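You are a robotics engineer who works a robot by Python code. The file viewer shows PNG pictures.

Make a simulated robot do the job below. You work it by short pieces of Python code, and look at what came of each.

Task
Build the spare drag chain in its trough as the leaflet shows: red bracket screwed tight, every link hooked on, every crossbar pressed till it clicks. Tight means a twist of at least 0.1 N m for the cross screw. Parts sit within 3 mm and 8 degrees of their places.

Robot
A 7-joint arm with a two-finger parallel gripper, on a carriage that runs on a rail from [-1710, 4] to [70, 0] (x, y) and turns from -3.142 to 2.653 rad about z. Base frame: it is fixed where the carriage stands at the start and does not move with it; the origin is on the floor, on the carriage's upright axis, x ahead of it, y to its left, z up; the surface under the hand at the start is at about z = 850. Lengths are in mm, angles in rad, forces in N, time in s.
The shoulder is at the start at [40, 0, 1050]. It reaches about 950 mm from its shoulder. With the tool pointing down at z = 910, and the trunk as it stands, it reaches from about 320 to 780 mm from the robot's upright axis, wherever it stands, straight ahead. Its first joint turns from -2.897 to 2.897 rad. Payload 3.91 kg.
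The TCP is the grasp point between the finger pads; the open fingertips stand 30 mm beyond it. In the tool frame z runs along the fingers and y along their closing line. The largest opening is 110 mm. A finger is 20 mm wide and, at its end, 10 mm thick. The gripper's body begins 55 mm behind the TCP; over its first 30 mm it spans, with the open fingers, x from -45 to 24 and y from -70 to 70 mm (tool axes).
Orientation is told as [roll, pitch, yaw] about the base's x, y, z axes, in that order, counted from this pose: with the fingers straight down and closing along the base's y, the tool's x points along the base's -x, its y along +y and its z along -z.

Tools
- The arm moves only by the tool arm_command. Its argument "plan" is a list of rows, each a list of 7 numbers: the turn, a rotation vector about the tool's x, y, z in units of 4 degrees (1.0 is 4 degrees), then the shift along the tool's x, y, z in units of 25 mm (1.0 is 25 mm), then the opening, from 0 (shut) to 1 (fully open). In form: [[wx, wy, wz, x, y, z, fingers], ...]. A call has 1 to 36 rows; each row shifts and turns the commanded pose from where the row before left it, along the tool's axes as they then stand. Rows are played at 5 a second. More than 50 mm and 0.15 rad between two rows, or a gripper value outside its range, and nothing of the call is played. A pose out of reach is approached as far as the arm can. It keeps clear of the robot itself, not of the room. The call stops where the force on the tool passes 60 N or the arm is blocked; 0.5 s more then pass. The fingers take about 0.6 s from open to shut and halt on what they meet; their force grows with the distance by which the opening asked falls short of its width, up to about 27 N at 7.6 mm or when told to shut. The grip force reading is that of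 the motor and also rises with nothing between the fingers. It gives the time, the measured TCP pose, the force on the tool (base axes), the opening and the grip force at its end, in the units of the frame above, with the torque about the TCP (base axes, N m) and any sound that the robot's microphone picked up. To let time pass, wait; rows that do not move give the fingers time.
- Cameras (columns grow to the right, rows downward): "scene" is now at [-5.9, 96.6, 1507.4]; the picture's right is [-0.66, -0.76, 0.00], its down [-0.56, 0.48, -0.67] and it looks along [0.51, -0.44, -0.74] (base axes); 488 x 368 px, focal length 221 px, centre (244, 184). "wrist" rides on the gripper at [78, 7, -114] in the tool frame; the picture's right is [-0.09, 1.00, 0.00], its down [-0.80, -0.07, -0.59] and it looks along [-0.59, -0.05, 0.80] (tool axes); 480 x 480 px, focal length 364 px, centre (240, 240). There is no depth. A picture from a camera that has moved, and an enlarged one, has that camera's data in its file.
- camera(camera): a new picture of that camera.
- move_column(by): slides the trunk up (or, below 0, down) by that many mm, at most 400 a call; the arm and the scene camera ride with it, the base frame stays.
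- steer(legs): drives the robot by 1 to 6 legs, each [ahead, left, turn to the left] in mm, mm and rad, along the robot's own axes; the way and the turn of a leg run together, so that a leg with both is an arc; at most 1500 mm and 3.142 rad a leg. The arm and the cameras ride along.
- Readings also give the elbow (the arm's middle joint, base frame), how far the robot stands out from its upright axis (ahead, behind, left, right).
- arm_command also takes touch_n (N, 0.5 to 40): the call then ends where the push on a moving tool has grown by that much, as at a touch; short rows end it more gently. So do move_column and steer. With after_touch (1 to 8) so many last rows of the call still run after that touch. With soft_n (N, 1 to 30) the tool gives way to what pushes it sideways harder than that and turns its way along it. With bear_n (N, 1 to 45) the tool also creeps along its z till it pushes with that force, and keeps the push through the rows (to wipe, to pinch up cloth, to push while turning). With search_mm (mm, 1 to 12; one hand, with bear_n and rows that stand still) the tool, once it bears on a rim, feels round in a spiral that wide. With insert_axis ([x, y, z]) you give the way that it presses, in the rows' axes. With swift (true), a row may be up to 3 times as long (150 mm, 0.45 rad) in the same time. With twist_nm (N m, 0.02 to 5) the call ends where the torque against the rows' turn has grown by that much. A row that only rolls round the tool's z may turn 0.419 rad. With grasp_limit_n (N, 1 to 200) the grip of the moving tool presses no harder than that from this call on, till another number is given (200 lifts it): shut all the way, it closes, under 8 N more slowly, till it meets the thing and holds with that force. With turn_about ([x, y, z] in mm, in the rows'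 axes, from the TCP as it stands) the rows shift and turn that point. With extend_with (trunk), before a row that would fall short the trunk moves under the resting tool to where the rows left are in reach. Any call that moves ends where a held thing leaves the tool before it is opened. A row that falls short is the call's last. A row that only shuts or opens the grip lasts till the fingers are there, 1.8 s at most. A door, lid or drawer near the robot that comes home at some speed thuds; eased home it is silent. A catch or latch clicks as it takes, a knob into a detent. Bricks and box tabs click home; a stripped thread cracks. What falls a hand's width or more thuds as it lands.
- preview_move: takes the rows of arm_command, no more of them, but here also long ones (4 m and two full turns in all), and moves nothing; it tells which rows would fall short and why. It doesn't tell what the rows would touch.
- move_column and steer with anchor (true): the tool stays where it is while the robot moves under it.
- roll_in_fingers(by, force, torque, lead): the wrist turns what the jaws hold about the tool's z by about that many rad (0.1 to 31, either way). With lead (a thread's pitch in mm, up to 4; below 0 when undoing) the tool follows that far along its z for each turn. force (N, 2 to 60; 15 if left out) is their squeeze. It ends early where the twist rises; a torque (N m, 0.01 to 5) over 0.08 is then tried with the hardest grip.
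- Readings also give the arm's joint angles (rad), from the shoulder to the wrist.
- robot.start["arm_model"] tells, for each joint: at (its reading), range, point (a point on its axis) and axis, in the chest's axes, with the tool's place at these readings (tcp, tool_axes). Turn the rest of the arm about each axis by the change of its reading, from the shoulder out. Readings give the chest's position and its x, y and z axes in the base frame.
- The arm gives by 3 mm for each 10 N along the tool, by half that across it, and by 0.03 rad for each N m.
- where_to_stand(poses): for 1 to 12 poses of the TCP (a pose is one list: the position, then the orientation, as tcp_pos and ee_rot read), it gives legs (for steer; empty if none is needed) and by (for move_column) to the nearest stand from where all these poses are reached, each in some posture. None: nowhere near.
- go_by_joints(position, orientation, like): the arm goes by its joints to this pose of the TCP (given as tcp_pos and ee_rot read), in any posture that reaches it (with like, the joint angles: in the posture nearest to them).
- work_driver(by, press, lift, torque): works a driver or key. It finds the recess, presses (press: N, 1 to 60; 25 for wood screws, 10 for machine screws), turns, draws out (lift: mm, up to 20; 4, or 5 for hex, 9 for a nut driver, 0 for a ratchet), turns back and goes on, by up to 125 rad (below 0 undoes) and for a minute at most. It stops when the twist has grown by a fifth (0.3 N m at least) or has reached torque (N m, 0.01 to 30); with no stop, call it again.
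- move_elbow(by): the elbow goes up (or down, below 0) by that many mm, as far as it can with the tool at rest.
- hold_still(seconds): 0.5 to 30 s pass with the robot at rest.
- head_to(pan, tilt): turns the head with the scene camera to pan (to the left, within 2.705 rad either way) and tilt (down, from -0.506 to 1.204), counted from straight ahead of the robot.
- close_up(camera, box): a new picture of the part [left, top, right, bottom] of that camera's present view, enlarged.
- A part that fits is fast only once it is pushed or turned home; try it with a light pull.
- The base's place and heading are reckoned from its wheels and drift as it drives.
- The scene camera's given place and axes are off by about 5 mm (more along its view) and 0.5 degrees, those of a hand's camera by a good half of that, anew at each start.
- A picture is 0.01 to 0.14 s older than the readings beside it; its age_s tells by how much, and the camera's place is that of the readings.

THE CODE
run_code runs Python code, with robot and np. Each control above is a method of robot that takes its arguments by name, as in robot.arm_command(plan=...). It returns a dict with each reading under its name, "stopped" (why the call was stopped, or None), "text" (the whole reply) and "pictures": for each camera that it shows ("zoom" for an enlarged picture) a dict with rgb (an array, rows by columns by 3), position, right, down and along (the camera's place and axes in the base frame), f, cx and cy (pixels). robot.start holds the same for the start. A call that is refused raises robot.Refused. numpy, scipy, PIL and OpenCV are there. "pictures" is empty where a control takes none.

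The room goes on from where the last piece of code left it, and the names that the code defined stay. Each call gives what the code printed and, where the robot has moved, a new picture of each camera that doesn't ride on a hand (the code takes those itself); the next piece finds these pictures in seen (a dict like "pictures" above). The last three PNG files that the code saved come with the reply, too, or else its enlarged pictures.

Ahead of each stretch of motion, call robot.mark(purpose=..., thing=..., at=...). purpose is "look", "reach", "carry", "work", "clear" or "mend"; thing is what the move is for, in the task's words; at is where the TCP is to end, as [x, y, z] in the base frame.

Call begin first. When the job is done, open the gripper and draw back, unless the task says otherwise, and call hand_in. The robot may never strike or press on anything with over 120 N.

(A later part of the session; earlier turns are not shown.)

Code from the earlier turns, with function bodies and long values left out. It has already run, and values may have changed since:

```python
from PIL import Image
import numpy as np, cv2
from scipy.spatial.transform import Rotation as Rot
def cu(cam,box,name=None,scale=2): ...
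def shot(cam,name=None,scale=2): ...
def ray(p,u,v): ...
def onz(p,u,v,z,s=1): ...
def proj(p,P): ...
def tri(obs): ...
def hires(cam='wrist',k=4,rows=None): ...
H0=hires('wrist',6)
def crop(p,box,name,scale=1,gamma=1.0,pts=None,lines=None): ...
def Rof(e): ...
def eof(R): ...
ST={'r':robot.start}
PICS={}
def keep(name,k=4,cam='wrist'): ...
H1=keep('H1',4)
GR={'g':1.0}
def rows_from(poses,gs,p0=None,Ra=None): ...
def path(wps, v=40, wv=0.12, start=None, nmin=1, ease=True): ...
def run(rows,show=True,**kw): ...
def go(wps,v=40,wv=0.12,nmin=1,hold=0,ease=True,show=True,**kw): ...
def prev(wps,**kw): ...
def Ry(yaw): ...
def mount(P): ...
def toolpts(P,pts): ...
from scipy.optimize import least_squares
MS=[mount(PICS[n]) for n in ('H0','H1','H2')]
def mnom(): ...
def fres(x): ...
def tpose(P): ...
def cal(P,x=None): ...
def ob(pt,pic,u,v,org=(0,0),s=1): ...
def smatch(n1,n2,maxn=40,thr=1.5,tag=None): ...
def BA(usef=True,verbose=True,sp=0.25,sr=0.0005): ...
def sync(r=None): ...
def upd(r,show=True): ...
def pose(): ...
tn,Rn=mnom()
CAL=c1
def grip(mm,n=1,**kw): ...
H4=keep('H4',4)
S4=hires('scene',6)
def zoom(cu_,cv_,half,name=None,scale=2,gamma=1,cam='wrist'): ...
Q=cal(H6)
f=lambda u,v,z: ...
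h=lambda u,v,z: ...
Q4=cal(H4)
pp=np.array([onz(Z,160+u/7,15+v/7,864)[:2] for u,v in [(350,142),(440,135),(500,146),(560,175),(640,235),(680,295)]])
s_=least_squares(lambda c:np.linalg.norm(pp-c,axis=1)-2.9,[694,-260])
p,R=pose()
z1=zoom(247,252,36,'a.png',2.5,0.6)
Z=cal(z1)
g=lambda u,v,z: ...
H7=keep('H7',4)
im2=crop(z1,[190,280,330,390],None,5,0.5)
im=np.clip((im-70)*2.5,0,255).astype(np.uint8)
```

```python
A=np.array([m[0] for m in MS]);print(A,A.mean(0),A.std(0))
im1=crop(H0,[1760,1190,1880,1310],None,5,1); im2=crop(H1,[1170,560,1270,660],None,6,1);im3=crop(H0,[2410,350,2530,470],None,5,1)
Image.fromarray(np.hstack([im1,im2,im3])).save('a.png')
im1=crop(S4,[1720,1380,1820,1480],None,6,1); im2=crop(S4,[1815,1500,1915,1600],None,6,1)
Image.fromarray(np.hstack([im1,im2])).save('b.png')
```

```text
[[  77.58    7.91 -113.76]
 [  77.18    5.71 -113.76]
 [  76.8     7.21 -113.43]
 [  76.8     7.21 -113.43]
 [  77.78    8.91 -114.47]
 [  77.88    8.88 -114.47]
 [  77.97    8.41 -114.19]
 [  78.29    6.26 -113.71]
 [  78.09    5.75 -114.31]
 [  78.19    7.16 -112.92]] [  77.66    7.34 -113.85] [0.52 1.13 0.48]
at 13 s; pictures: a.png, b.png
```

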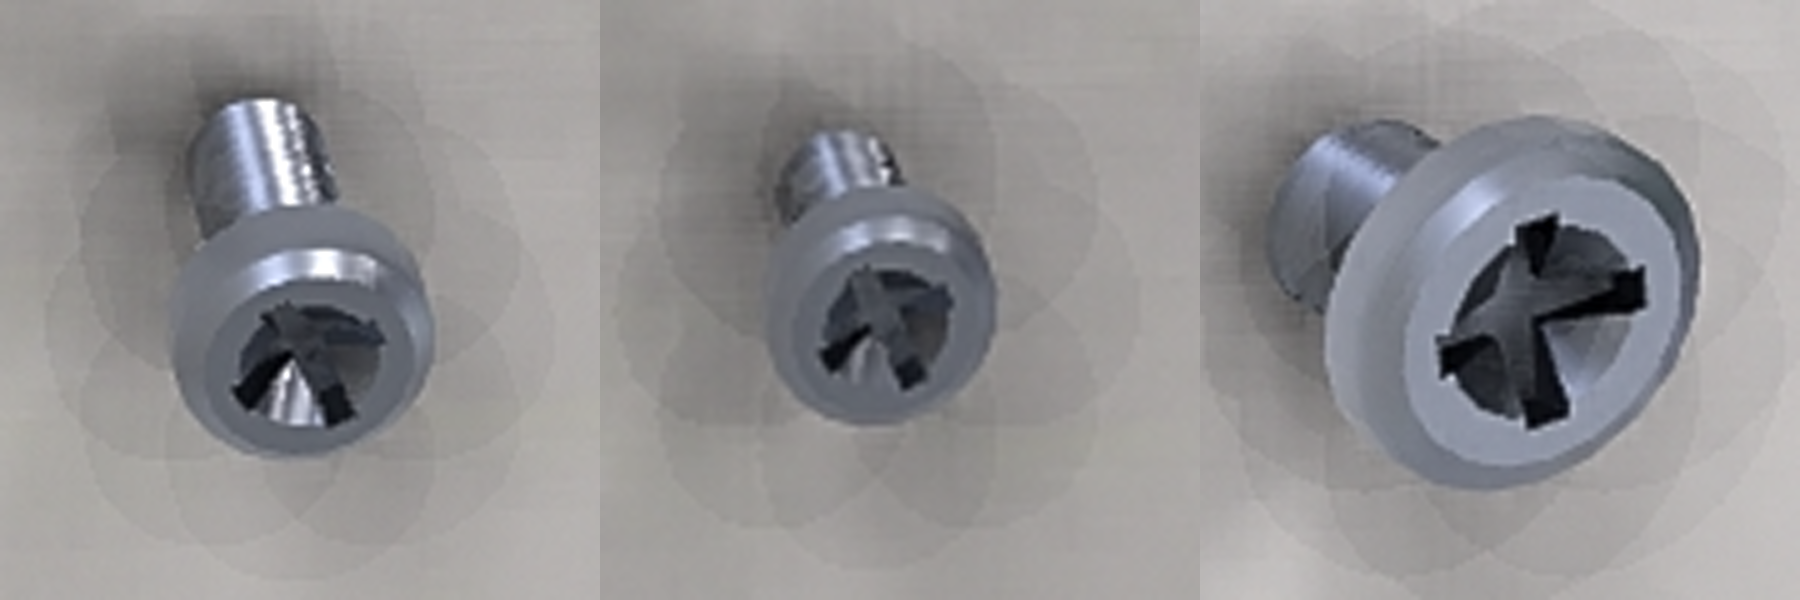

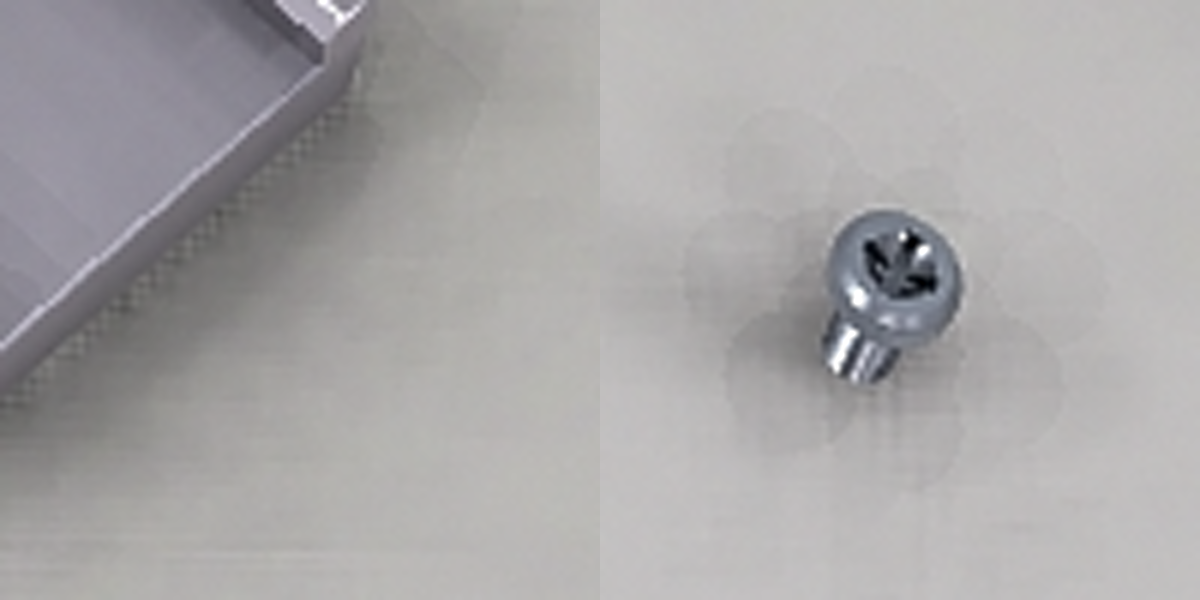

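```python
Q0=cal(H0);Q0['position']=Q0['position']+[-0.58,-1.69,-0.2];Q1=cal(H1)
print(tri([(Q0,1760+309/5,1190+366/5),(Q1,1170+286/6,560+327/6)]))
for z in (851,): print('foot2',onz(Q0,1760+258/5,1190+158/5,z),onz(Q1,1170+240/6,560+180/6,z),'foot1',onz(Q0,2410+155/5,350+215/5,z))
for z in (866,868,870,872): print(z,onz(Q0,1760+309/5,1190+366/5,z),onz(Q1,1170+286/6,560+327/6,z),onz(Q0,2410+343/5,350+322/5,z))
print('head dia',np.linalg.norm(onz(Q0,1760+168/5,1190+340/5,866)-onz(Q0,1760+435/5,1190+325/5,866)),'shank',np.linalg.norm(onz(Q0,1760+188/5,1190+170/5,852)-onz(Q0,1760+328/5,1190+155/5,852)))
for n,uv in dict(b1=(155,520),b2=(283,511),b3=(289,735),b4=(173,743)).items(): print(n,onz(Q0,1200+uv[0]/.6,uv[1]/.6,863))
print(onz(Q0,1200+154/.6,507/.6,851))
AM=robot.start['arm_model']
def fk(q,chest=None):
    chest=np.array(ST['r']['chest position']) if chest is None else np.array(chest)
    p=np.array(AM['tcp'],float);R=np.array(AM['tool_axes'],float).T
    pts=[np.array(x,float) for x in AM['point']]
    J=[None]*7; axs=[np.array(x,float)/np.linalg.norm(x) for x in AM['axis']]
    for i in range(7):
        Rr=Rot.from_rotvec(axs[i]*(q[i]-AM['at'][i])).as_matrix()
        for j in range(i+1,7): pts[j]=pts[i]+Rr@(pts[j]-pts[i]);axs[j]=Rr@axs[j]
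        p=pts[i]+Rr@(p-pts[i]);R=Rr@R
    return p+chest,R,np.array(pts)+chest,np.array(axs)
for n,P in PICS.items():
    if 'q' in P:
        p,R,_,_=fk(P['q'],[74.8,0,1050]);pp,Rp=tpose(P)
        print(n,'fk-pic',p-pp,(eof(R)-eof(Rp))*1000,' read-pic',P['tcp']-pp,(P['ee']-eof(Rp))*1000)
prev([([600,-280,960],Ry(-0.2)),([306,-346,930],Ry(-0.3)),([306,-346,893],None)])
prev([([600,-280,960],Ry(-0.2)),([156,-243,950],Ry(-0.6)),([156,-243,893],None)])
```

```text
(array([ 308.25, -349.41,  868.8 ]), [0.16, 0.16])
foot2 [ 308.95 -348.9   851.  ] [ 308.38 -349.27  851.  ] foot1 [ 155.19 -244.52  851.  ]
866 [ 310.05 -348.82  866.  ] [ 309.48 -349.16  866.  ] [ 155.58 -243.83  866.  ]
868 [ 308.77 -349.12  868.  ] [ 308.6  -349.45  868.  ] [ 155.1  -244.67  868.  ]
870 [ 307.49 -349.42  870.  ] [ 307.71 -349.75  870.  ] [ 154.62 -245.51  870.  ]
872 [ 306.22 -349.72  872.  ] [ 306.82 -350.04  872.  ] [ 154.14 -246.35  872.  ]
head dia 11.05152482943745 shank 5.938482148520566
b1 [ 218.63 -417.    863.  ]
b2 [ 219.32 -377.34  863.  ]
b3 [ 299.98 -377.45  863.  ]
b4 [ 299.57 -417.64  863.  ]
[ 219.11 -417.27  851.  ]
H1 fk-pic [0.15 1.02 0.16] [0.34 1.38 1.83]  read-pic [0.13 1.58 0.14] [-0.64 -1.6  -0.41]
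H2 fk-pic [-0.31  0.77  0.05] [ 1.5  2.6 -1.2]  read-pic [-0.4   0.4   0.28] [0.59 0.72 0.02]
H3 fk-pic [ 0.32 -0.05  0.61] [0.77 1.27 1.83]  read-pic [-0.  -1.3 -0.8] [1.45 1.15 1.66]
G1 fk-pic [ 0.29 -0.15  0.7 ] [0.69 1.49 1.89]  read-pic [ 0.07 -1.3  -0.81] [1.38 1.37 1.72]
H4 fk-pic [ 0.25 -1.29 -0.51] [-0.31  2.08 -1.6 ]  read-pic [ 0.91 -0.75 -0.32] [ 0.79 -1.38  2.34]
H5 fk-pic [0.46 0.72 0.32] [-0.59 -0.13  1.19]  read-pic [ 0.96  1.02 -0.01] [-1.32  0.94  0.54]
H6 fk-pic [ 1.14  0.79 -0.26] [ 0.62 -0.28  1.37]  read-pic [ 0.78  1.66 -0.61] [-0.14  0.82  0.64]
H7 fk-pic [0.24 1.   0.65] [ 0.76  1.25 -1.  ]  read-pic [0.81 0.21 0.74] [-0.4   1.44  0.29]
14 every row is in reach
19 would fall short: row 15, 16, 17, 18, 19 (row 15: joint 4 at its end (1 is at the shoulder); short by 21.0 mm and 0.035 rad; the last pose is in reach with the trunk moved by -100.0 mm; with extend_with the robot looks for a place from which the rows are in reach)
at 13 s; pictures: scene
```

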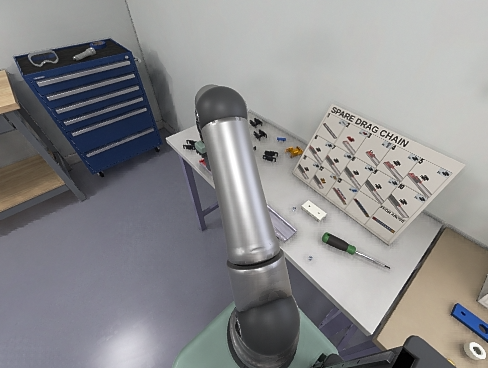

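```python
CH=np.array([74.8,0,1050.])
def chest():
    c=CH.copy(); c[2]=1050+(95-ST['r']['trunk travel left (down, up)'][1]); return c
def meanpose(ps,Rs,w=None):
    return np.average(ps,0,w),Rot.from_matrix(np.array(Rs)).mean(w).as_matrix()
def fuse(P):
    pp,Rp=tpose0(P); ps=[pp,P['tcp']];Rs=[Rp,Rof(P['ee'])]
    if 'q' in P:
        pf,Rf,_,_=fk(P['q'],P.get('chest',CH))
        if np.linalg.norm(pf-pp)<4: ps.append(pf);Rs.append(Rf)
    return meanpose(ps,Rs)
def tpose0(P):
    Rc=np.array([P['right'],P['down'],P['along']]).T
    U,_,Vt=np.linalg.svd(Rc);Rc=U@Vt
    Rt=Rc@Rn.T; return np.array(P['position'])-Rt@tn,Rt
def tpose(P):
    if 'pose' not in P: P['pose']=fuse(P)
    return P['pose']
told=tn.copy();Rold=Rn.copy()
tn,Rn=mnom(); CAL[:3]+=told-tn; CAL[3:]=Rot.from_matrix(Rn.T@Rold@Rot.from_rotvec(CAL[3:]).as_matrix()).as_rotvec()
def stamp(P,r=None):
    r=r or ST['r']; P=dict(P); P['tcp']=np.array(r['tcp_pos']);P['ee']=np.array(r['ee_rot']);P['q']=r['joint angles'];P['w']=r['width'];P['chest']=chest(); return P
def sync(r=None):
    P=stamp(robot.camera(camera='wrist')['pictures']['wrist'],r)
    MS.append(mount(P)); ST['cam']=P; ST['pose']=tpose(P)
def keep(name,k=4):
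    P=stamp(hires('wrist',k)); PICS[name]=P; return P
def zoom(cu_,cv_,half,name=None,scale=2,gamma=1):
    p=stamp(robot.close_up(camera='wrist',box=[cu_-half,cv_-half,cu_+half,cv_+half])['pictures']['zoom'])
    if name: crop(p,[0,0,480,480],name,scale,gamma)
    return p
def zoomat(X,half=40,name=None,scale=2,gamma=1):
    u,v=proj(cal(ST['cam']),X); u=float(np.clip(u,half,480-half)); v=float(np.clip(v,half,480-half))
    return zoom(u,v,half,name,scale,gamma)
sync()
CMD={'pose':pose(),'n':1}
def cmdpose(): return CMD['pose'][0].copy(),CMD['pose'][1].copy()
def resetcmd(): CMD['pose']=pose();CMD['n']=1
def run(rows,show=True,**kw):
    for i in range(0,len(rows),36):
        part=rows[i:i+36]
        r=upd(robot.arm_command(plan=part,**kw),show)
        GR['g']=part[-1][6]
        p,R=cmdpose()
        for w in part:
            p=p+R@np.array(w[3:6])*25; R=R@Rot.from_rotvec(np.radians(np.array(w[:3])*4)).as_matrix()
        pm,Rm=pose()
        if r['stopped'] or any(k in kw for k in('bear_n','soft_n','turn_about')) : resetcmd()
        else:
            if show: print('  meas-cmd',pm-p,Rot.from_matrix(Rm@R.T).as_rotvec()*1000)
            if np.linalg.norm(r['ft_force'])<2.5 and np.linalg.norm(pm-p)<5:
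                CMD['n']=min(CMD['n']+1,5); k=1/CMD['n']; p,R=meanpose([p,pm],[R,Rm],[1-k,k])
            CMD['pose']=(p,R)
        if r['stopped']: break
    return r
def go(wps,v=40,wv=0.12,nmin=1,hold=0,ease=True,show=True,pre=None,**kw):
    rows=[]
    if pre is not None:
        rows=[[0,0,0,0,0,0,m/110] for m in pre]; g0=GR['g']; GR['g']=pre[-1]/110
    rows+=path(wps,v,wv,start=cmdpose(),nmin=nmin,ease=ease); rows+= [[0,0,0,0,0,0,rows[-1][6]]]*hold
    return run(rows,show,**kw)
def prev(wps,**kw):
    rows=path(wps,start=cmdpose(),**kw); print(len(rows),robot.preview_move(plan=rows[:36])['text'])
p,R=cmdpose()
r=run(rows_from([(p+[0.6,0,-0.2],R),(p+[0.6,0,-0.2],R),(p+[0.6,0,-0.2],R)],[0,0,0],p,R))
robot.mark(purpose='clear',thing='red bracket',at=[672,-260,945])
p,R=cmdpose()
r=go([(p+[0,0,42],R,54)],pre=[54,54],v=20)
H8=keep('H8',4)
crop(H8,[600,300,1400,1100],'a.png',1.4,0.8)
```

```text
t 13.6 p [ 674.31 -259.18  905.63] e [-0.0036, 0.0027, -0.0057] F [1.4, 0.4, 0.3] T [0.0, 0.0, 0.0] w 42.0 gf 26.6 
 q [0.433, 0.805, 0.0, 1.375, -0.005, 0.962, -0.424] stopped: None ['mean force: [0.05, -0.02, 0.05]']
  meas-cmd [0.53 0.4  0.54] [-0.13 -0.83 -0.39]
t 15.6 p [ 674.34 -259.    948.1 ] e [-0.0041, 0.0032, -0.0046] F [0.5, 0.2, -1.0] T [0.01, 0.01, 0.0] w 53.8 gf 0.1 
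 q [0.431, 0.75, 0.0, 1.349, -0.005, 1.044, -0.424] stopped: None []
  meas-cmd [0.3  0.38 0.75] [-0.52  0.05  0.9 ]
at 16 s; pictures: scene, a.png
```

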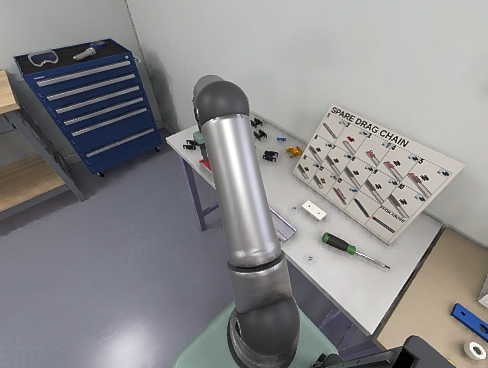

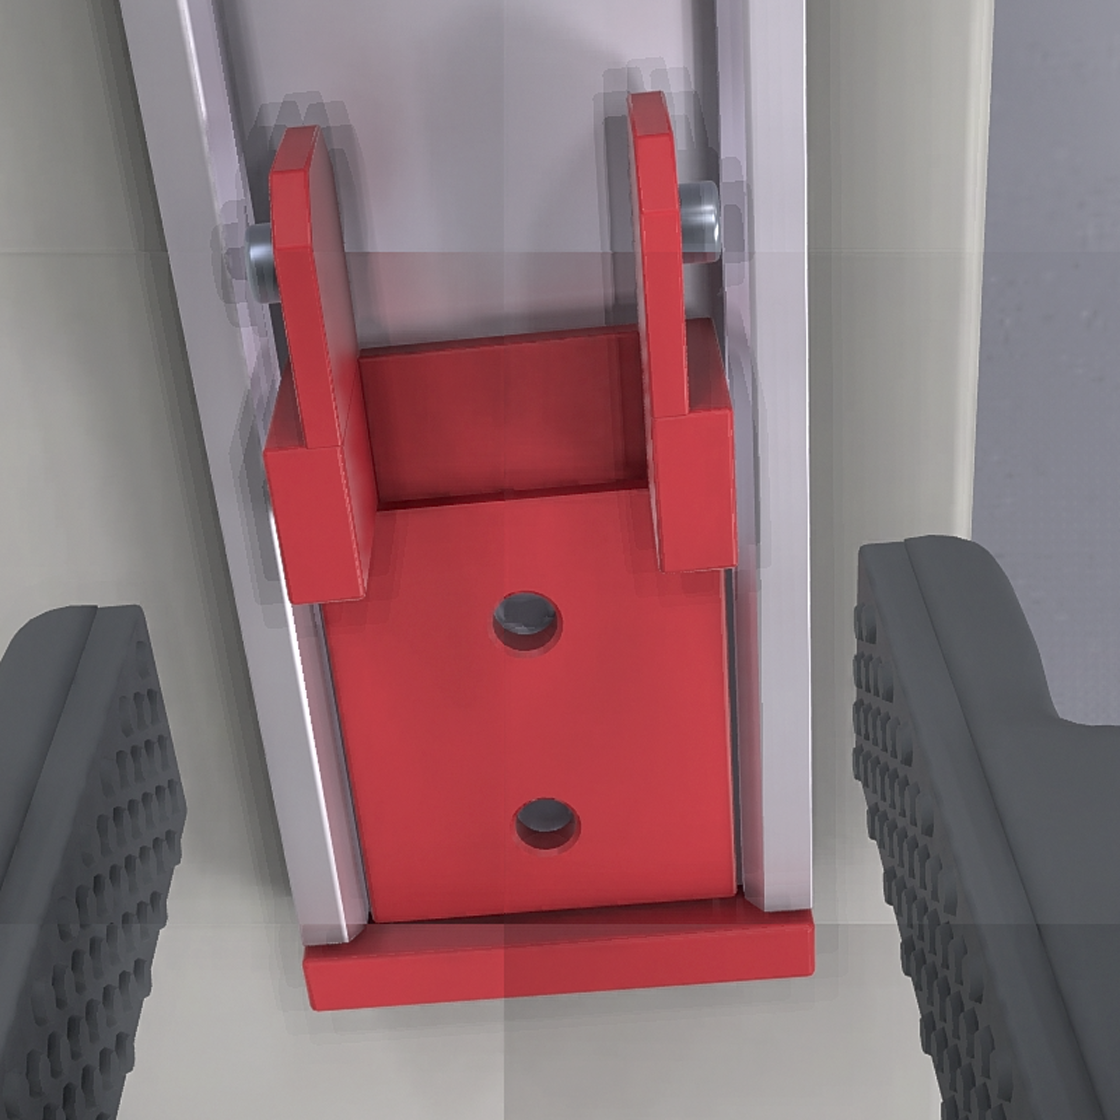

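```python
Q=cal(H8); f=lambda u,v,z:onz(Q,600+u/1.4,300+v/1.4,z)
zf=863.2
print('walls',f(304,946,zf+6),f(343,942,zf+6),f(764,911,zf+6),f(812,909,zf+6),f(120,0,zf+6),f(805,0,zf+6))
print('plate',f(374,923,zf+4),f(736,896,zf+4),'holes',f(527,624,zf+4),f(547,826,zf+4))
print('blocks',f(266,451,zf+23.4),f(731,408,zf+23.4),f(293,604,zf+23.4),f(737,566,zf+23.4))
z1=zoomat([707,-259.5,867],30,None)
im=crop(z1,[120,60,360,420],None,4,0.55).astype(float);Image.fromarray(np.clip((im-60)*2,0,255).astype(np.uint8)).save('a.png')
```

```text
walls [ 734.85 -289.21  869.2 ] [ 734.69 -284.54  869.2 ] [ 734.7  -235.06  869.2 ] [ 734.93 -229.49  869.2 ] [ 630.35 -289.43  869.2 ] [ 636.01 -229.52  869.2 ]
plate [ 733.71 -280.84  867.2 ] [ 733.7  -238.11  867.2 ] holes [ 695.92 -259.32  867.2 ] [ 721.88 -259.32  867.2 ]
blocks [ 665.89 -280.6   886.6 ] [ 665.72 -238.35  886.6 ] [ 681.46 -280.56  886.6 ] [ 681.39 -238.24  886.6 ]
at 16 s; pictures: a.png
```

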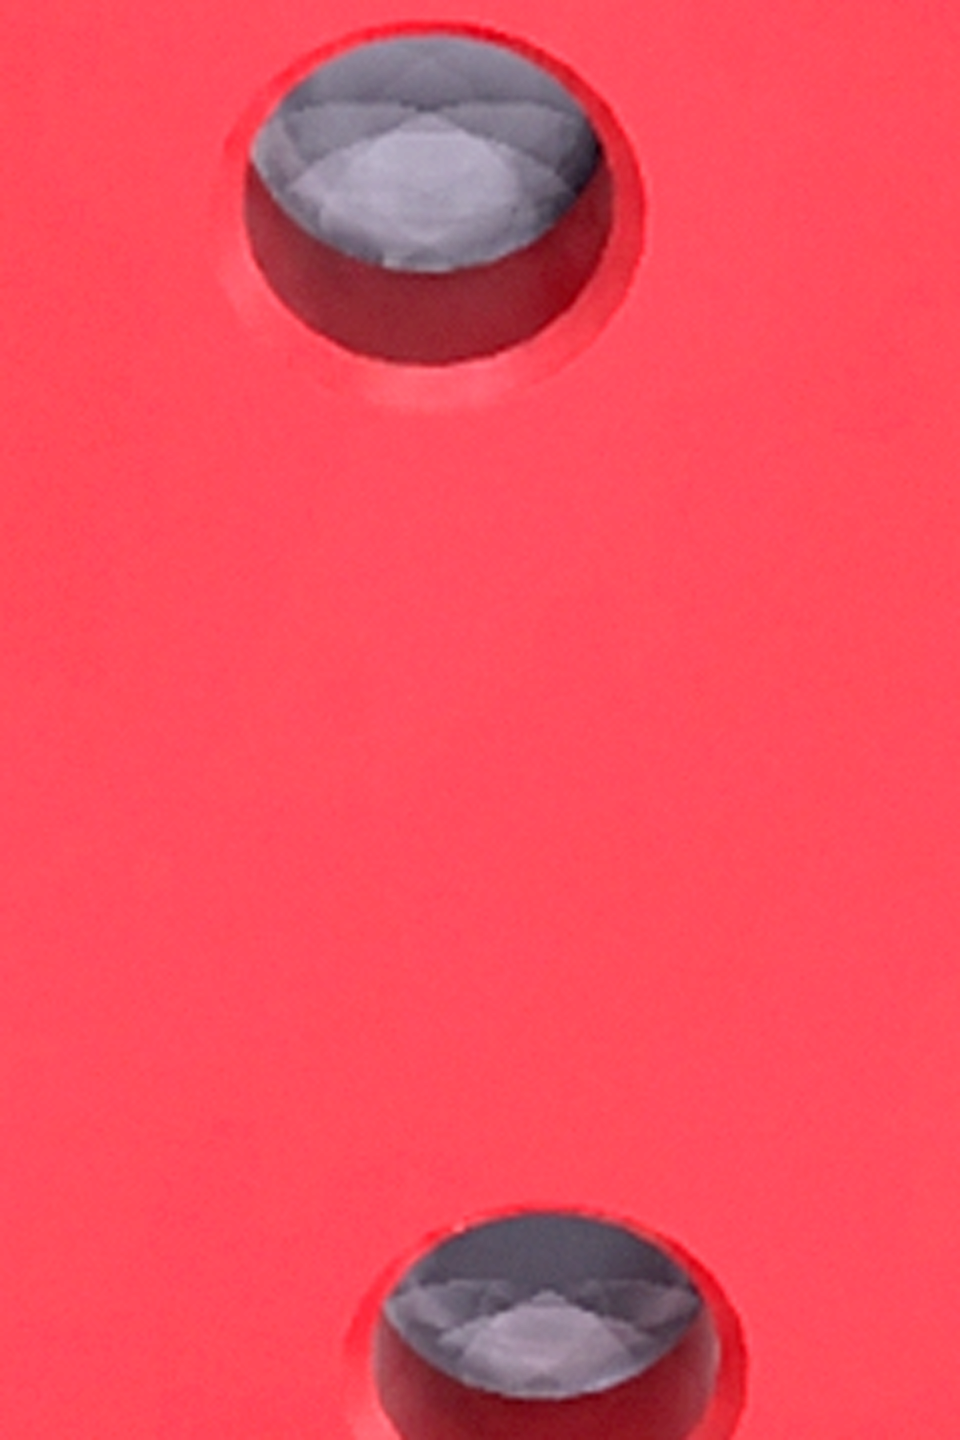

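```python
robot.mark(purpose='reach',thing='cross screw',at=[308.5,-349.3,892.7])
r=go([([500,-305,965],Ry(-0.1),30),([308.5,-349.3,925],Ry(-0.2),21)],v=45)
H9=keep('H9',4)
z1=zoomat([308.5,-349.3,862],30,'a.png',2,0.8)
```

```text
t 18.3 p [ 308.33 -349.73  924.89] e [0.0021, -0.0009, -0.1961] F [0.6, -0.2, 0.0] T [-0.03, -0.01, 0.01] w 21.3 gf 0.0 
 q [0.944, 0.326, -0.138, 2.187, 0.079, 0.634, -0.942] stopped: None []
  meas-cmd [-0.17 -0.43 -0.11] [ 1.84 -1.32  3.88]
at 18 s; pictures: scene, a.png
```

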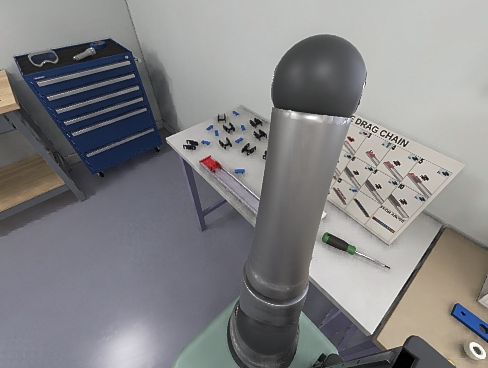

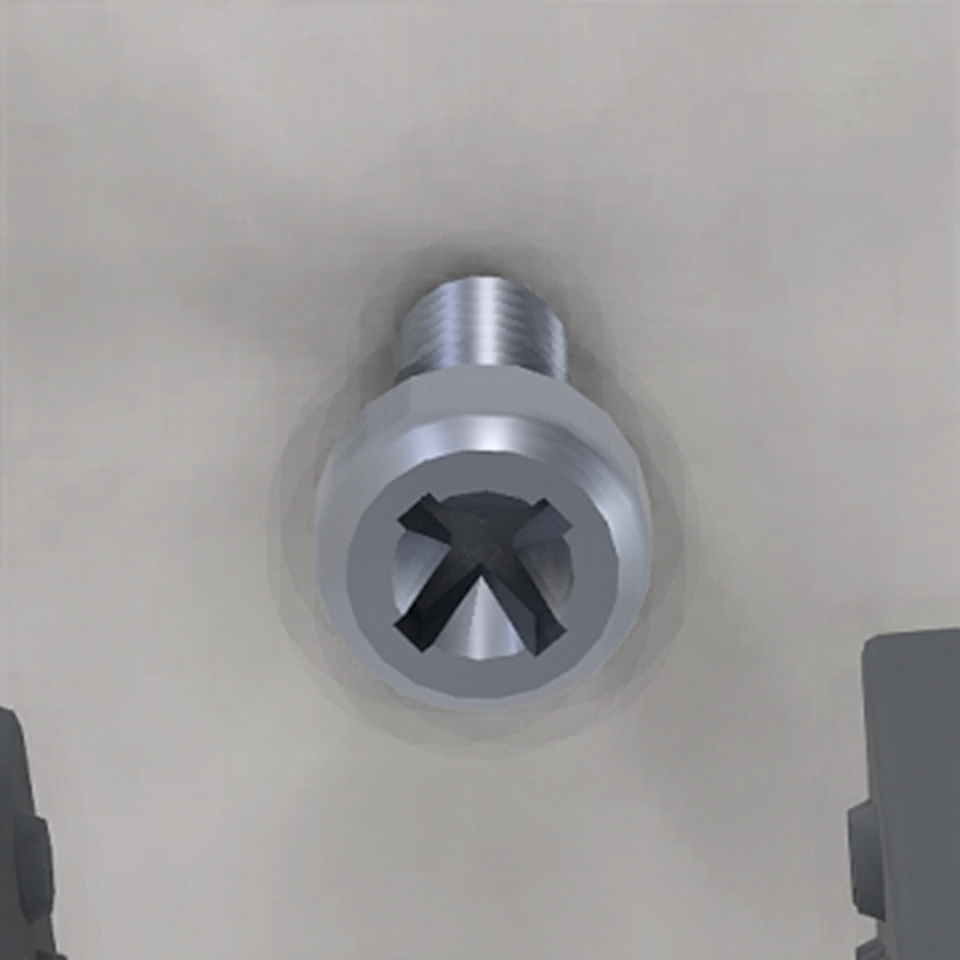

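```python
Z=cal(z1);Q1=cal(H1)
X_,e_=tri([(Z,483/2,575/2),(Q1,1170+286/6,560+327/6),(Q0,1760+309/5,1190+366/5)]);print(X_,e_)
for z in (867,868,869): print(onz(Z,483/2,575/2,z), np.linalg.norm(onz(Z,317/2,540/2,z-2.5)-onz(Z,652/2,525/2,z-2.5)))
print('foot',onz(Z,482/2,355/2,851.5),onz(Z,483/2,276/2,851.5))
crop(H9,[0,0,1920,1300],'a.png',0.6)
```

```text
[ 308.11 -349.08  869.45] [0.21, 0.35, 0.33]
[ 309.45 -349.52  867.  ] 10.863162922108042
[ 308.98 -349.39  868.  ] 10.800590666641966
[ 308.51 -349.26  869.  ] 10.738018411175945
foot [ 308.81 -349.29  851.5 ] [ 306.08 -348.46  851.5 ]
at 18 s; pictures: a.png
```

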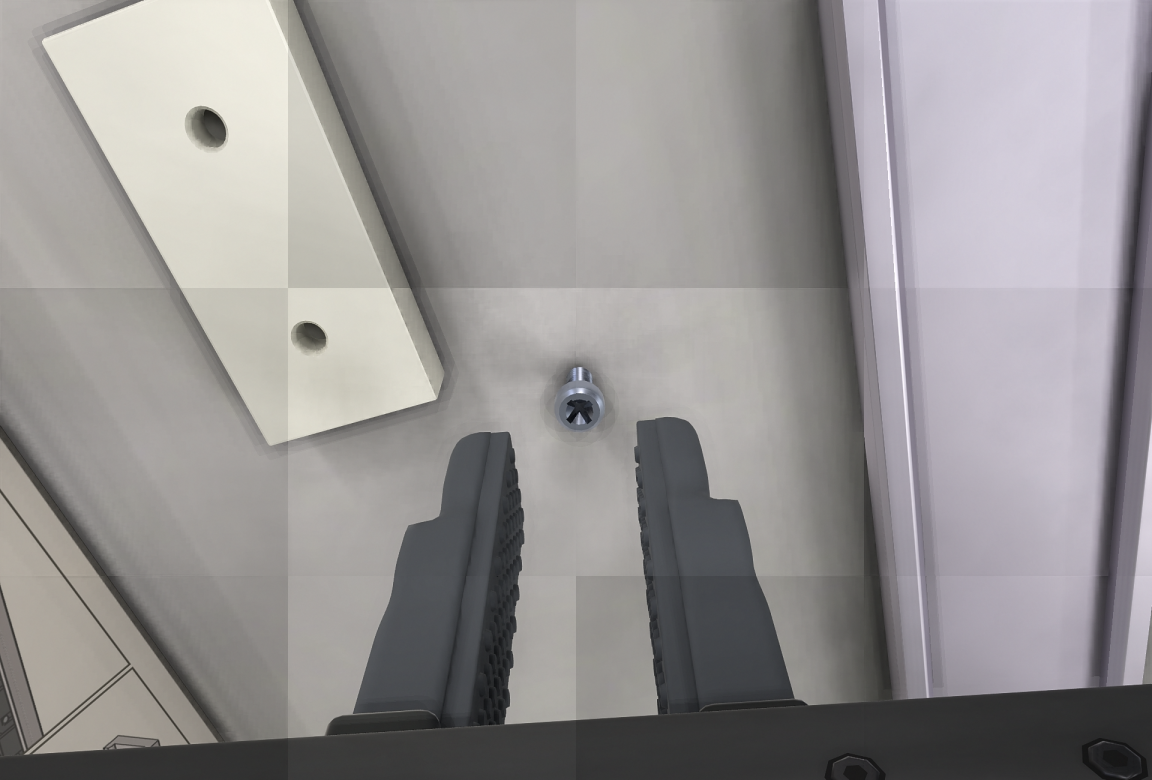

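```python
r=go([([308.7,-349.3,892.7],Ry(-0.2),17)],v=14)
z1=zoomat([308.7,-349.3,864],40,'a.png',2,0.8)
Z=cal(z1);p,R=pose()
print(proj(Z,[[308.7,-349.3,868.5]])*2)
```

```text
t 19.6 p [ 308.49 -350.15  891.78] e [0.0016, 0.0004, -0.1948] F [0.2, 0.6, 0.8] T [0.04, -0.01, 0.01] w 17.4 gf 0.0 
 q [0.955, 0.401, -0.126, 2.199, 0.096, 0.548, -0.958] stopped: None []
  meas-cmd [-0.21 -0.85 -0.92] [1.68 0.11 5.21]
[[480.7  542.93]]
at 20 s; pictures: scene, a.png
```

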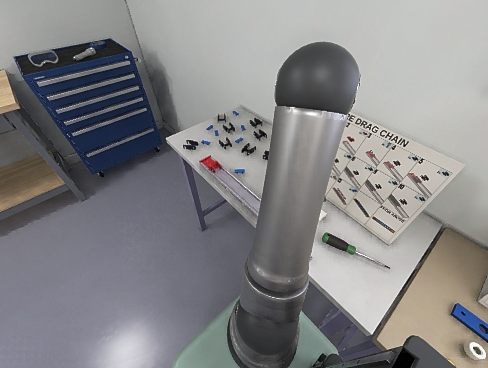

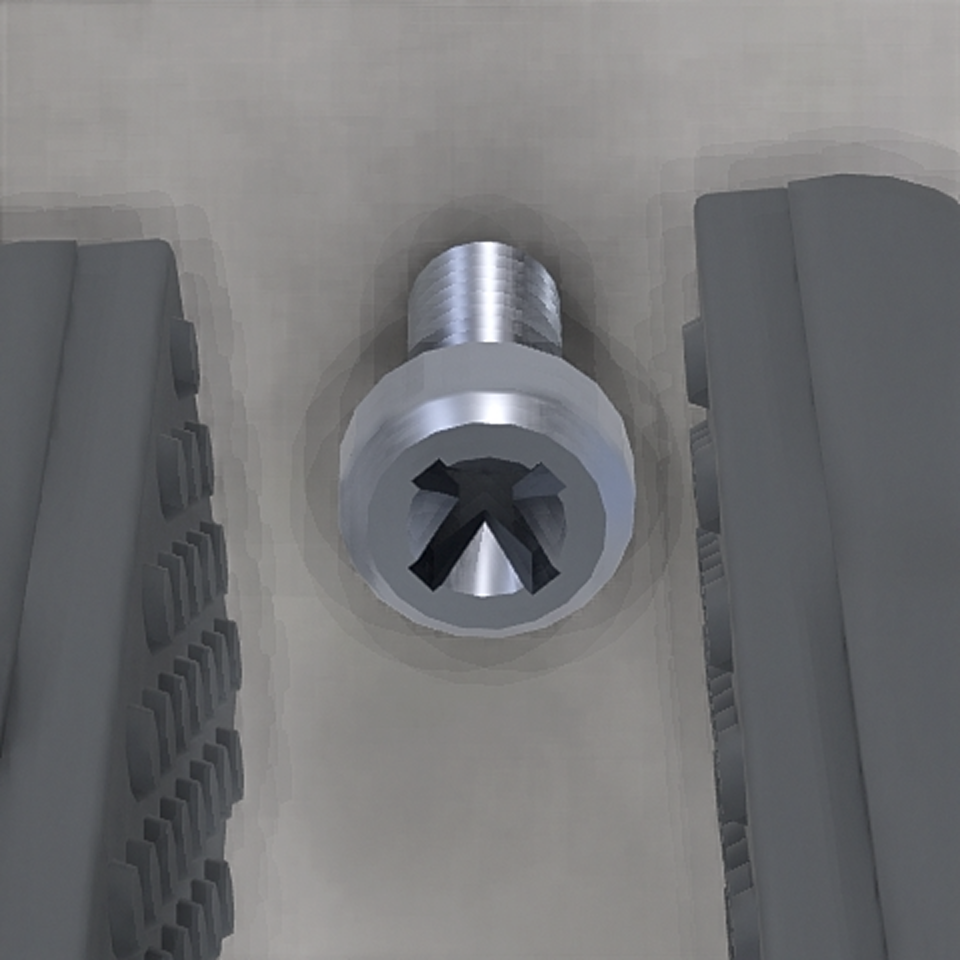

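```python
def intool(P,X): 
    p,R=tpose(P); return R.T@(np.asarray(X)-p)
def on_toolz(P,u,v,z,s=1):
    p,R=tpose(P);o,d=ray(cal(P),u/s,v/s);o=R.T@(o-p);d=R.T@d;return o+d*(z-o[2])/d[2]
for z in (23,24,25): print(on_toolz(z1,487,526,z,2),on_toolz(z1,484,318,z+17,2))
d=on_toolz(z1,487,526,23.8,2)
p,R=cmdpose()
r=go([(p+R@[0,d[1],0]+[0,0,0.5],R)],nmin=1)
r=grip(0,2,grasp_limit_n=14)
z2=zoomat([308.7,-349.3,864],40,'a.png',2,0.8)
```

```text
[ 0.8   1.14 23.  ] [ 0.16  1.09 40.  ]
[ 0.21  1.1  24.  ] [-0.37  1.05 41.  ]
[-0.39  1.05 25.  ] [-0.91  1.01 42.  ]
t 20.3 p [ 309.65 -348.82  893.07] e [0.0002, -0.001, -0.1954] F [0.0, -0.2, -0.4] T [0.01, 0.01, 0.01] w 17.4 gf 0.0 
 q [0.951, 0.396, -0.127, 2.203, 0.096, 0.548, -0.955] stopped: None []
  meas-cmd [ 0.78 -0.43  0.06] [-0.3  -1.08  3.57]
t 21.4 p [ 309.65 -348.98  893.01] e [-0.0003, -0.0014, -0.1953] F [-0.5, -0.3, -0.9] T [-0.01, 0.0, 0.02] w 9.7 gf 14.6 
 q [0.951, 0.396, -0.127, 2.203, 0.096, 0.546, -0.955] stopped: None ['mean force: [0.0, 0.22, -0.06]']
  meas-cmd [ 0.62 -0.51 -0.02] [-0.88 -1.16  2.89]
at 21 s; pictures: scene, a.png
```

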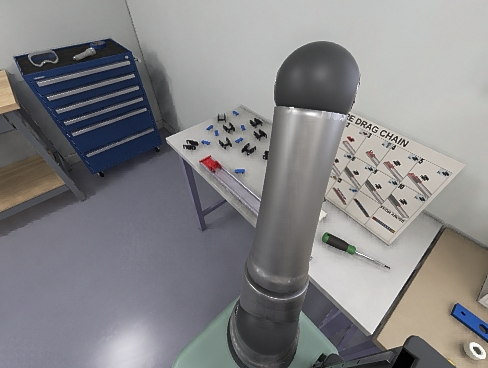

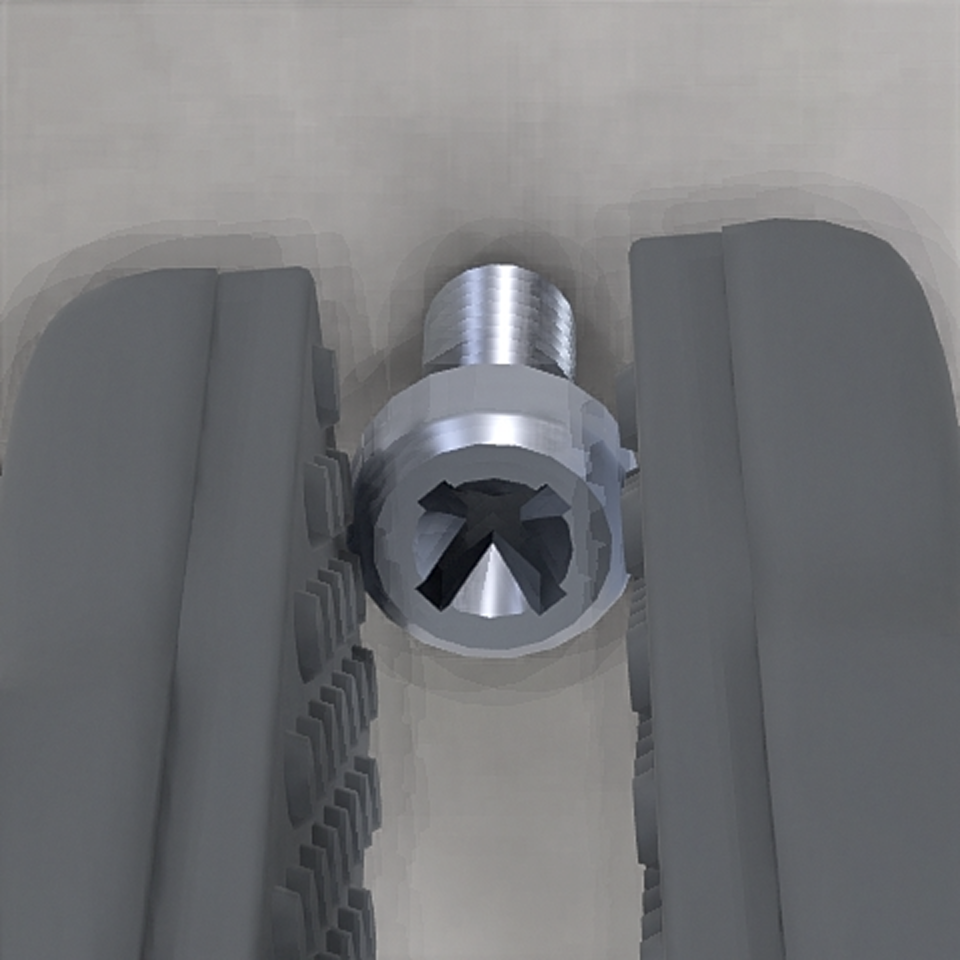

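```python
print(on_toolz(z2,493,547,24.5,2),on_toolz(z2,501,340,41.5,2))
robot.mark(purpose='carry',thing='cross screw',at=[722.5,-259.3,904])
p,R=cmdpose()
r=go([(p+[0,0,30],R),([500,-305,960],Ry(-0.1)),([700,-263,940],Ry(0)),([722.5,-259.3,920],Ry(0))],v=45)
z2=zoomat([715,-259.3,872],40,'a.png',2.5,0.8)
```

```text
[ 0.65 -0.05 24.5 ] [ 0.06  0.24 41.5 ]
t 24.9 p [ 721.93 -259.69  920.2 ] e [0.0061, 0.0032, 0.0032] F [0.8, 0.9, 0.0] T [0.01, -0.01, 0.0] w 9.7 gf 14.5 
 q [0.403, 0.909, -0.005, 1.129, 0.01, 1.108, -0.412] stopped: None []
  meas-cmd [-0.57 -0.39  0.2 ] [6.1  3.19 3.24]
at 25 s; pictures: scene, a.png
```

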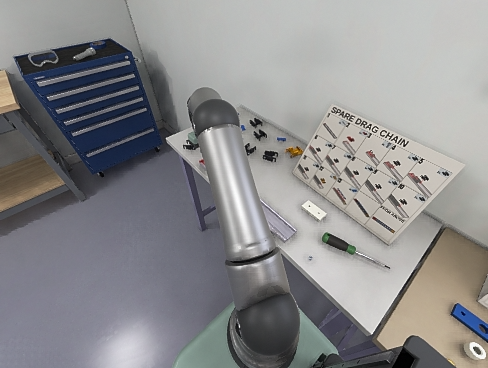

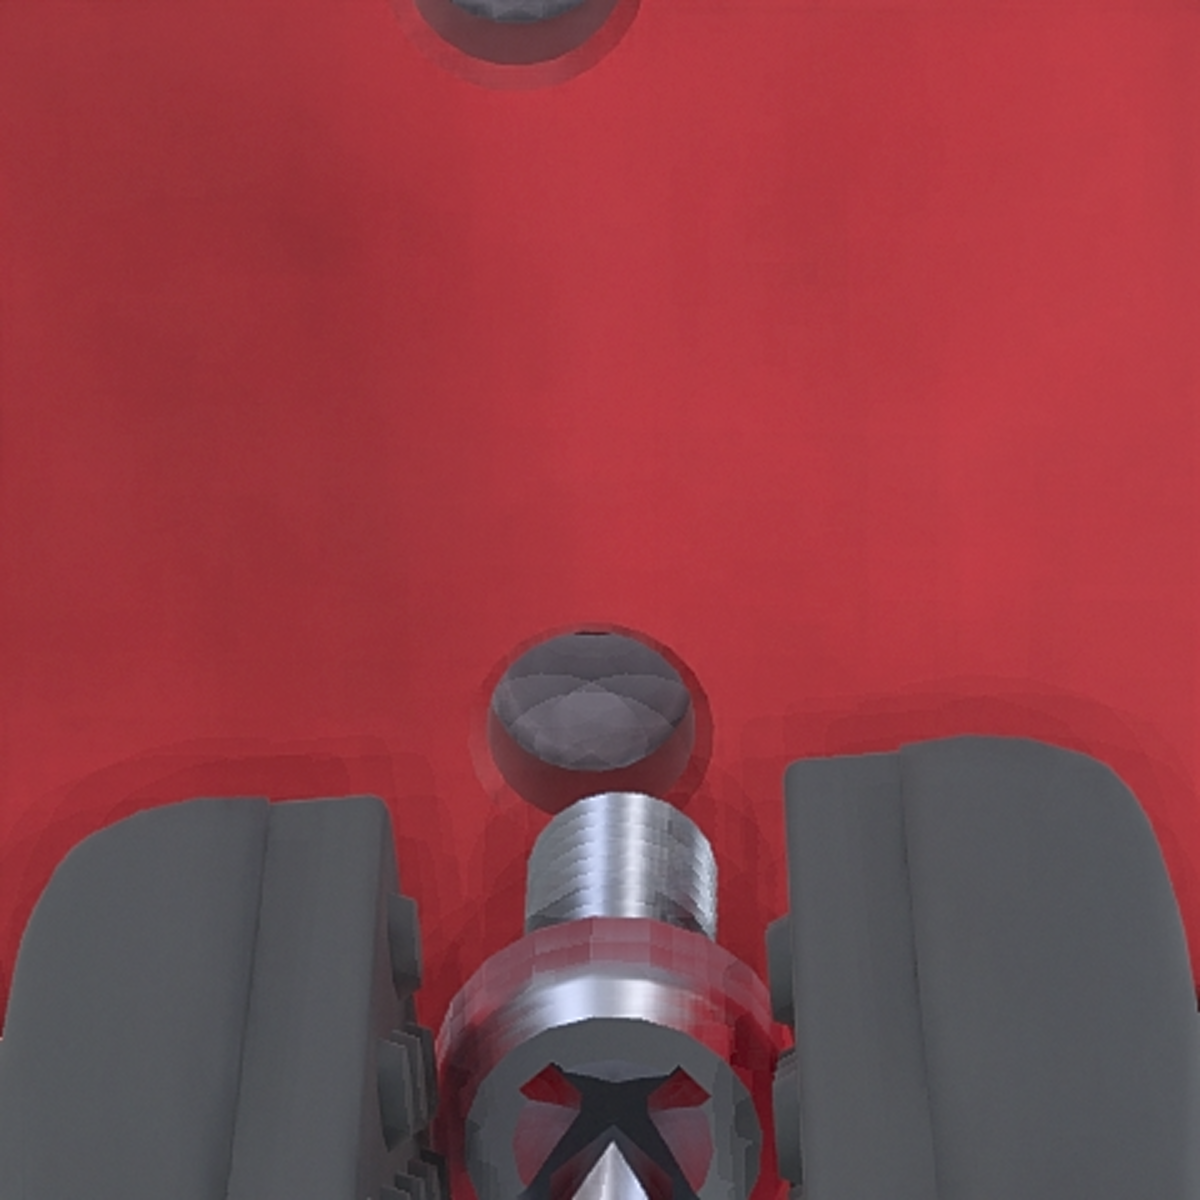

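```python
Z=cal(z2);p,R=pose()
hole=onz(Z,593,730,867.2,2.5); tip_t=on_toolz(z2,622,880,41.5,2.5); tip=p+R@tip_t
print(hole,tip_t,tip)
d=hole-tip;d[2]=0
p,R=cmdpose()
r=go([(p+d+[0,0,-9.5],R)],v=5,ease=False)
z2=zoomat([721,-259.3,872],30,'a.png',2,0.8)
```

```text
[ 721.84 -260.13  867.2 ] [ 0.31  0.22 41.5 ] [ 721.49 -259.22  878.7 ]
t 25.6 p [ 722.34 -261.    909.98] e [0.0063, 0.002, 0.0029] F [-0.6, -0.2, -0.5] T [0.0, 0.0, -0.02] w 9.7 gf 14.6 
 q [0.405, 0.923, -0.005, 1.131, 0.01, 1.093, -0.415] stopped: None []
  meas-cmd [-0.38 -0.71 -0.56] [5.03 1.36 2.2 ]
at 26 s; pictures: scene, a.png
```

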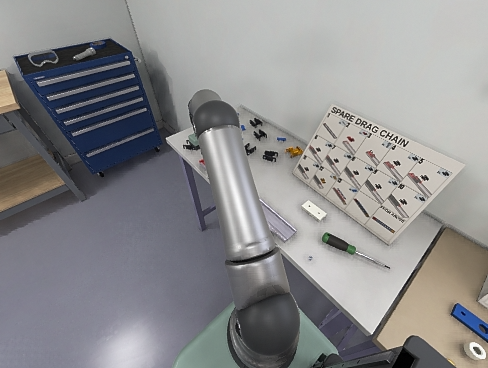

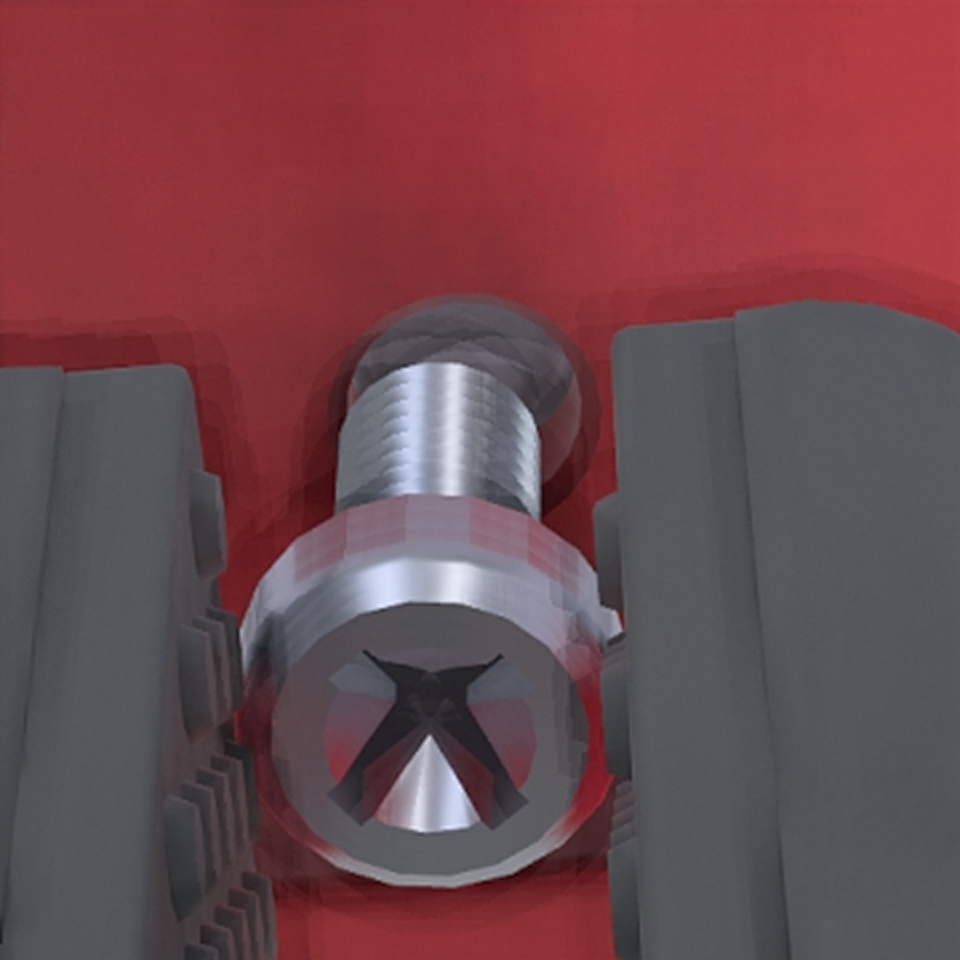

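```python
Z=cal(z2);p,R=pose()
hole=onz(Z,466,410,867.2,2); tip_t=on_toolz(z2,440,455,41.5,2); tip=p+R@tip_t
print(hole,tip_t,tip)
d=hole-tip;d[2]=0
p,R=cmdpose()
r=go([(p+d+[0,0,-0.5],R),(p+d+[0,0,-10],R)],v=1.5,ease=False,touch_n=2.5)
z2=zoomat([721,-259.3,872],30,'a.png',2,0.8)
```

```text
[ 721.19 -259.65  867.2 ] [ 0.32  0.24 41.5 ] [ 721.94 -260.5   868.48]
t 28.1 p [ 722.38 -259.53  900.04] e [0.0062, 0.0016, 0.0032] F [0.8, -0.9, 0.3] T [-0.02, 0.0, 0.03] w 9.8 gf 14.9 
 q [0.403, 0.934, -0.005, 1.14, 0.01, 1.073, -0.414] stopped: stopped in row 8: the force on the tool changed by as much as was asked; the commanded pose now lies on the row's line, as far along as the tool got ["stopped in row 8: the force on the tool changed by as much as was asked; the commanded pose now lies on the row's line, as far along as the tool got"]
at 28 s; pictures: scene, a.png
```

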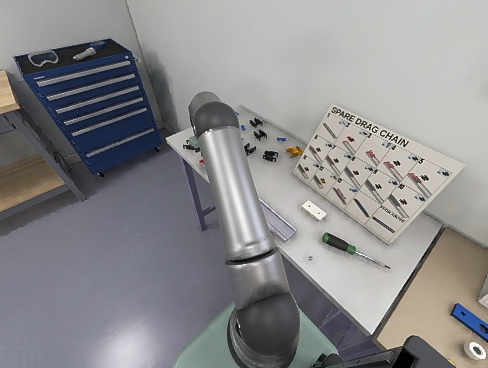

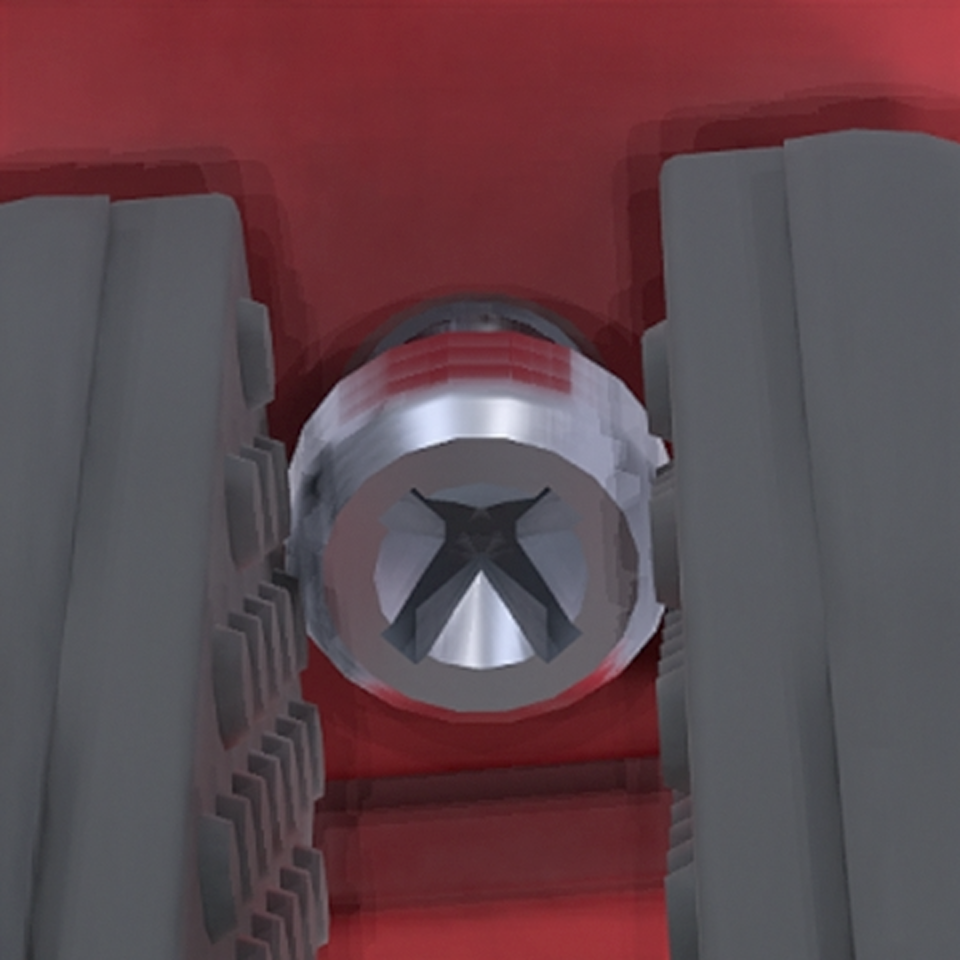

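```python
print(on_toolz(z2,481,577,24.5,2))
robot.mark(purpose='clear',thing='cross screw',at=[722,-259.5,935])
p,R=cmdpose()
r=go([(p+[0,0,35],R,21)],pre=[18],v=18)
H10=keep('H10',4)
z2=zoomat([712,-259.3,872],36,'a.png',2,0.8)
prev([([500,-275,1000],Ry(-0.1)),([155.1,-244.7,1035],Ry(-0.5),21)])
```

```text
[ 0.35  0.01 24.5 ]
t 29.1 p [ 721.65 -260.38  935.23] e [0.0056, 0.0014, 0.0034] F [-0.1, -0.1, -0.7] T [0.0, -0.02, -0.01] w 20.9 gf 0.1 
 q [0.403, 0.892, -0.005, 1.117, 0.01, 1.136, -0.414] stopped: None []
  meas-cmd [-0.73 -0.85  0.18] [-0.53 -0.25  0.15]
17 every row is in reach
at 29 s; pictures: scene, a.png
```

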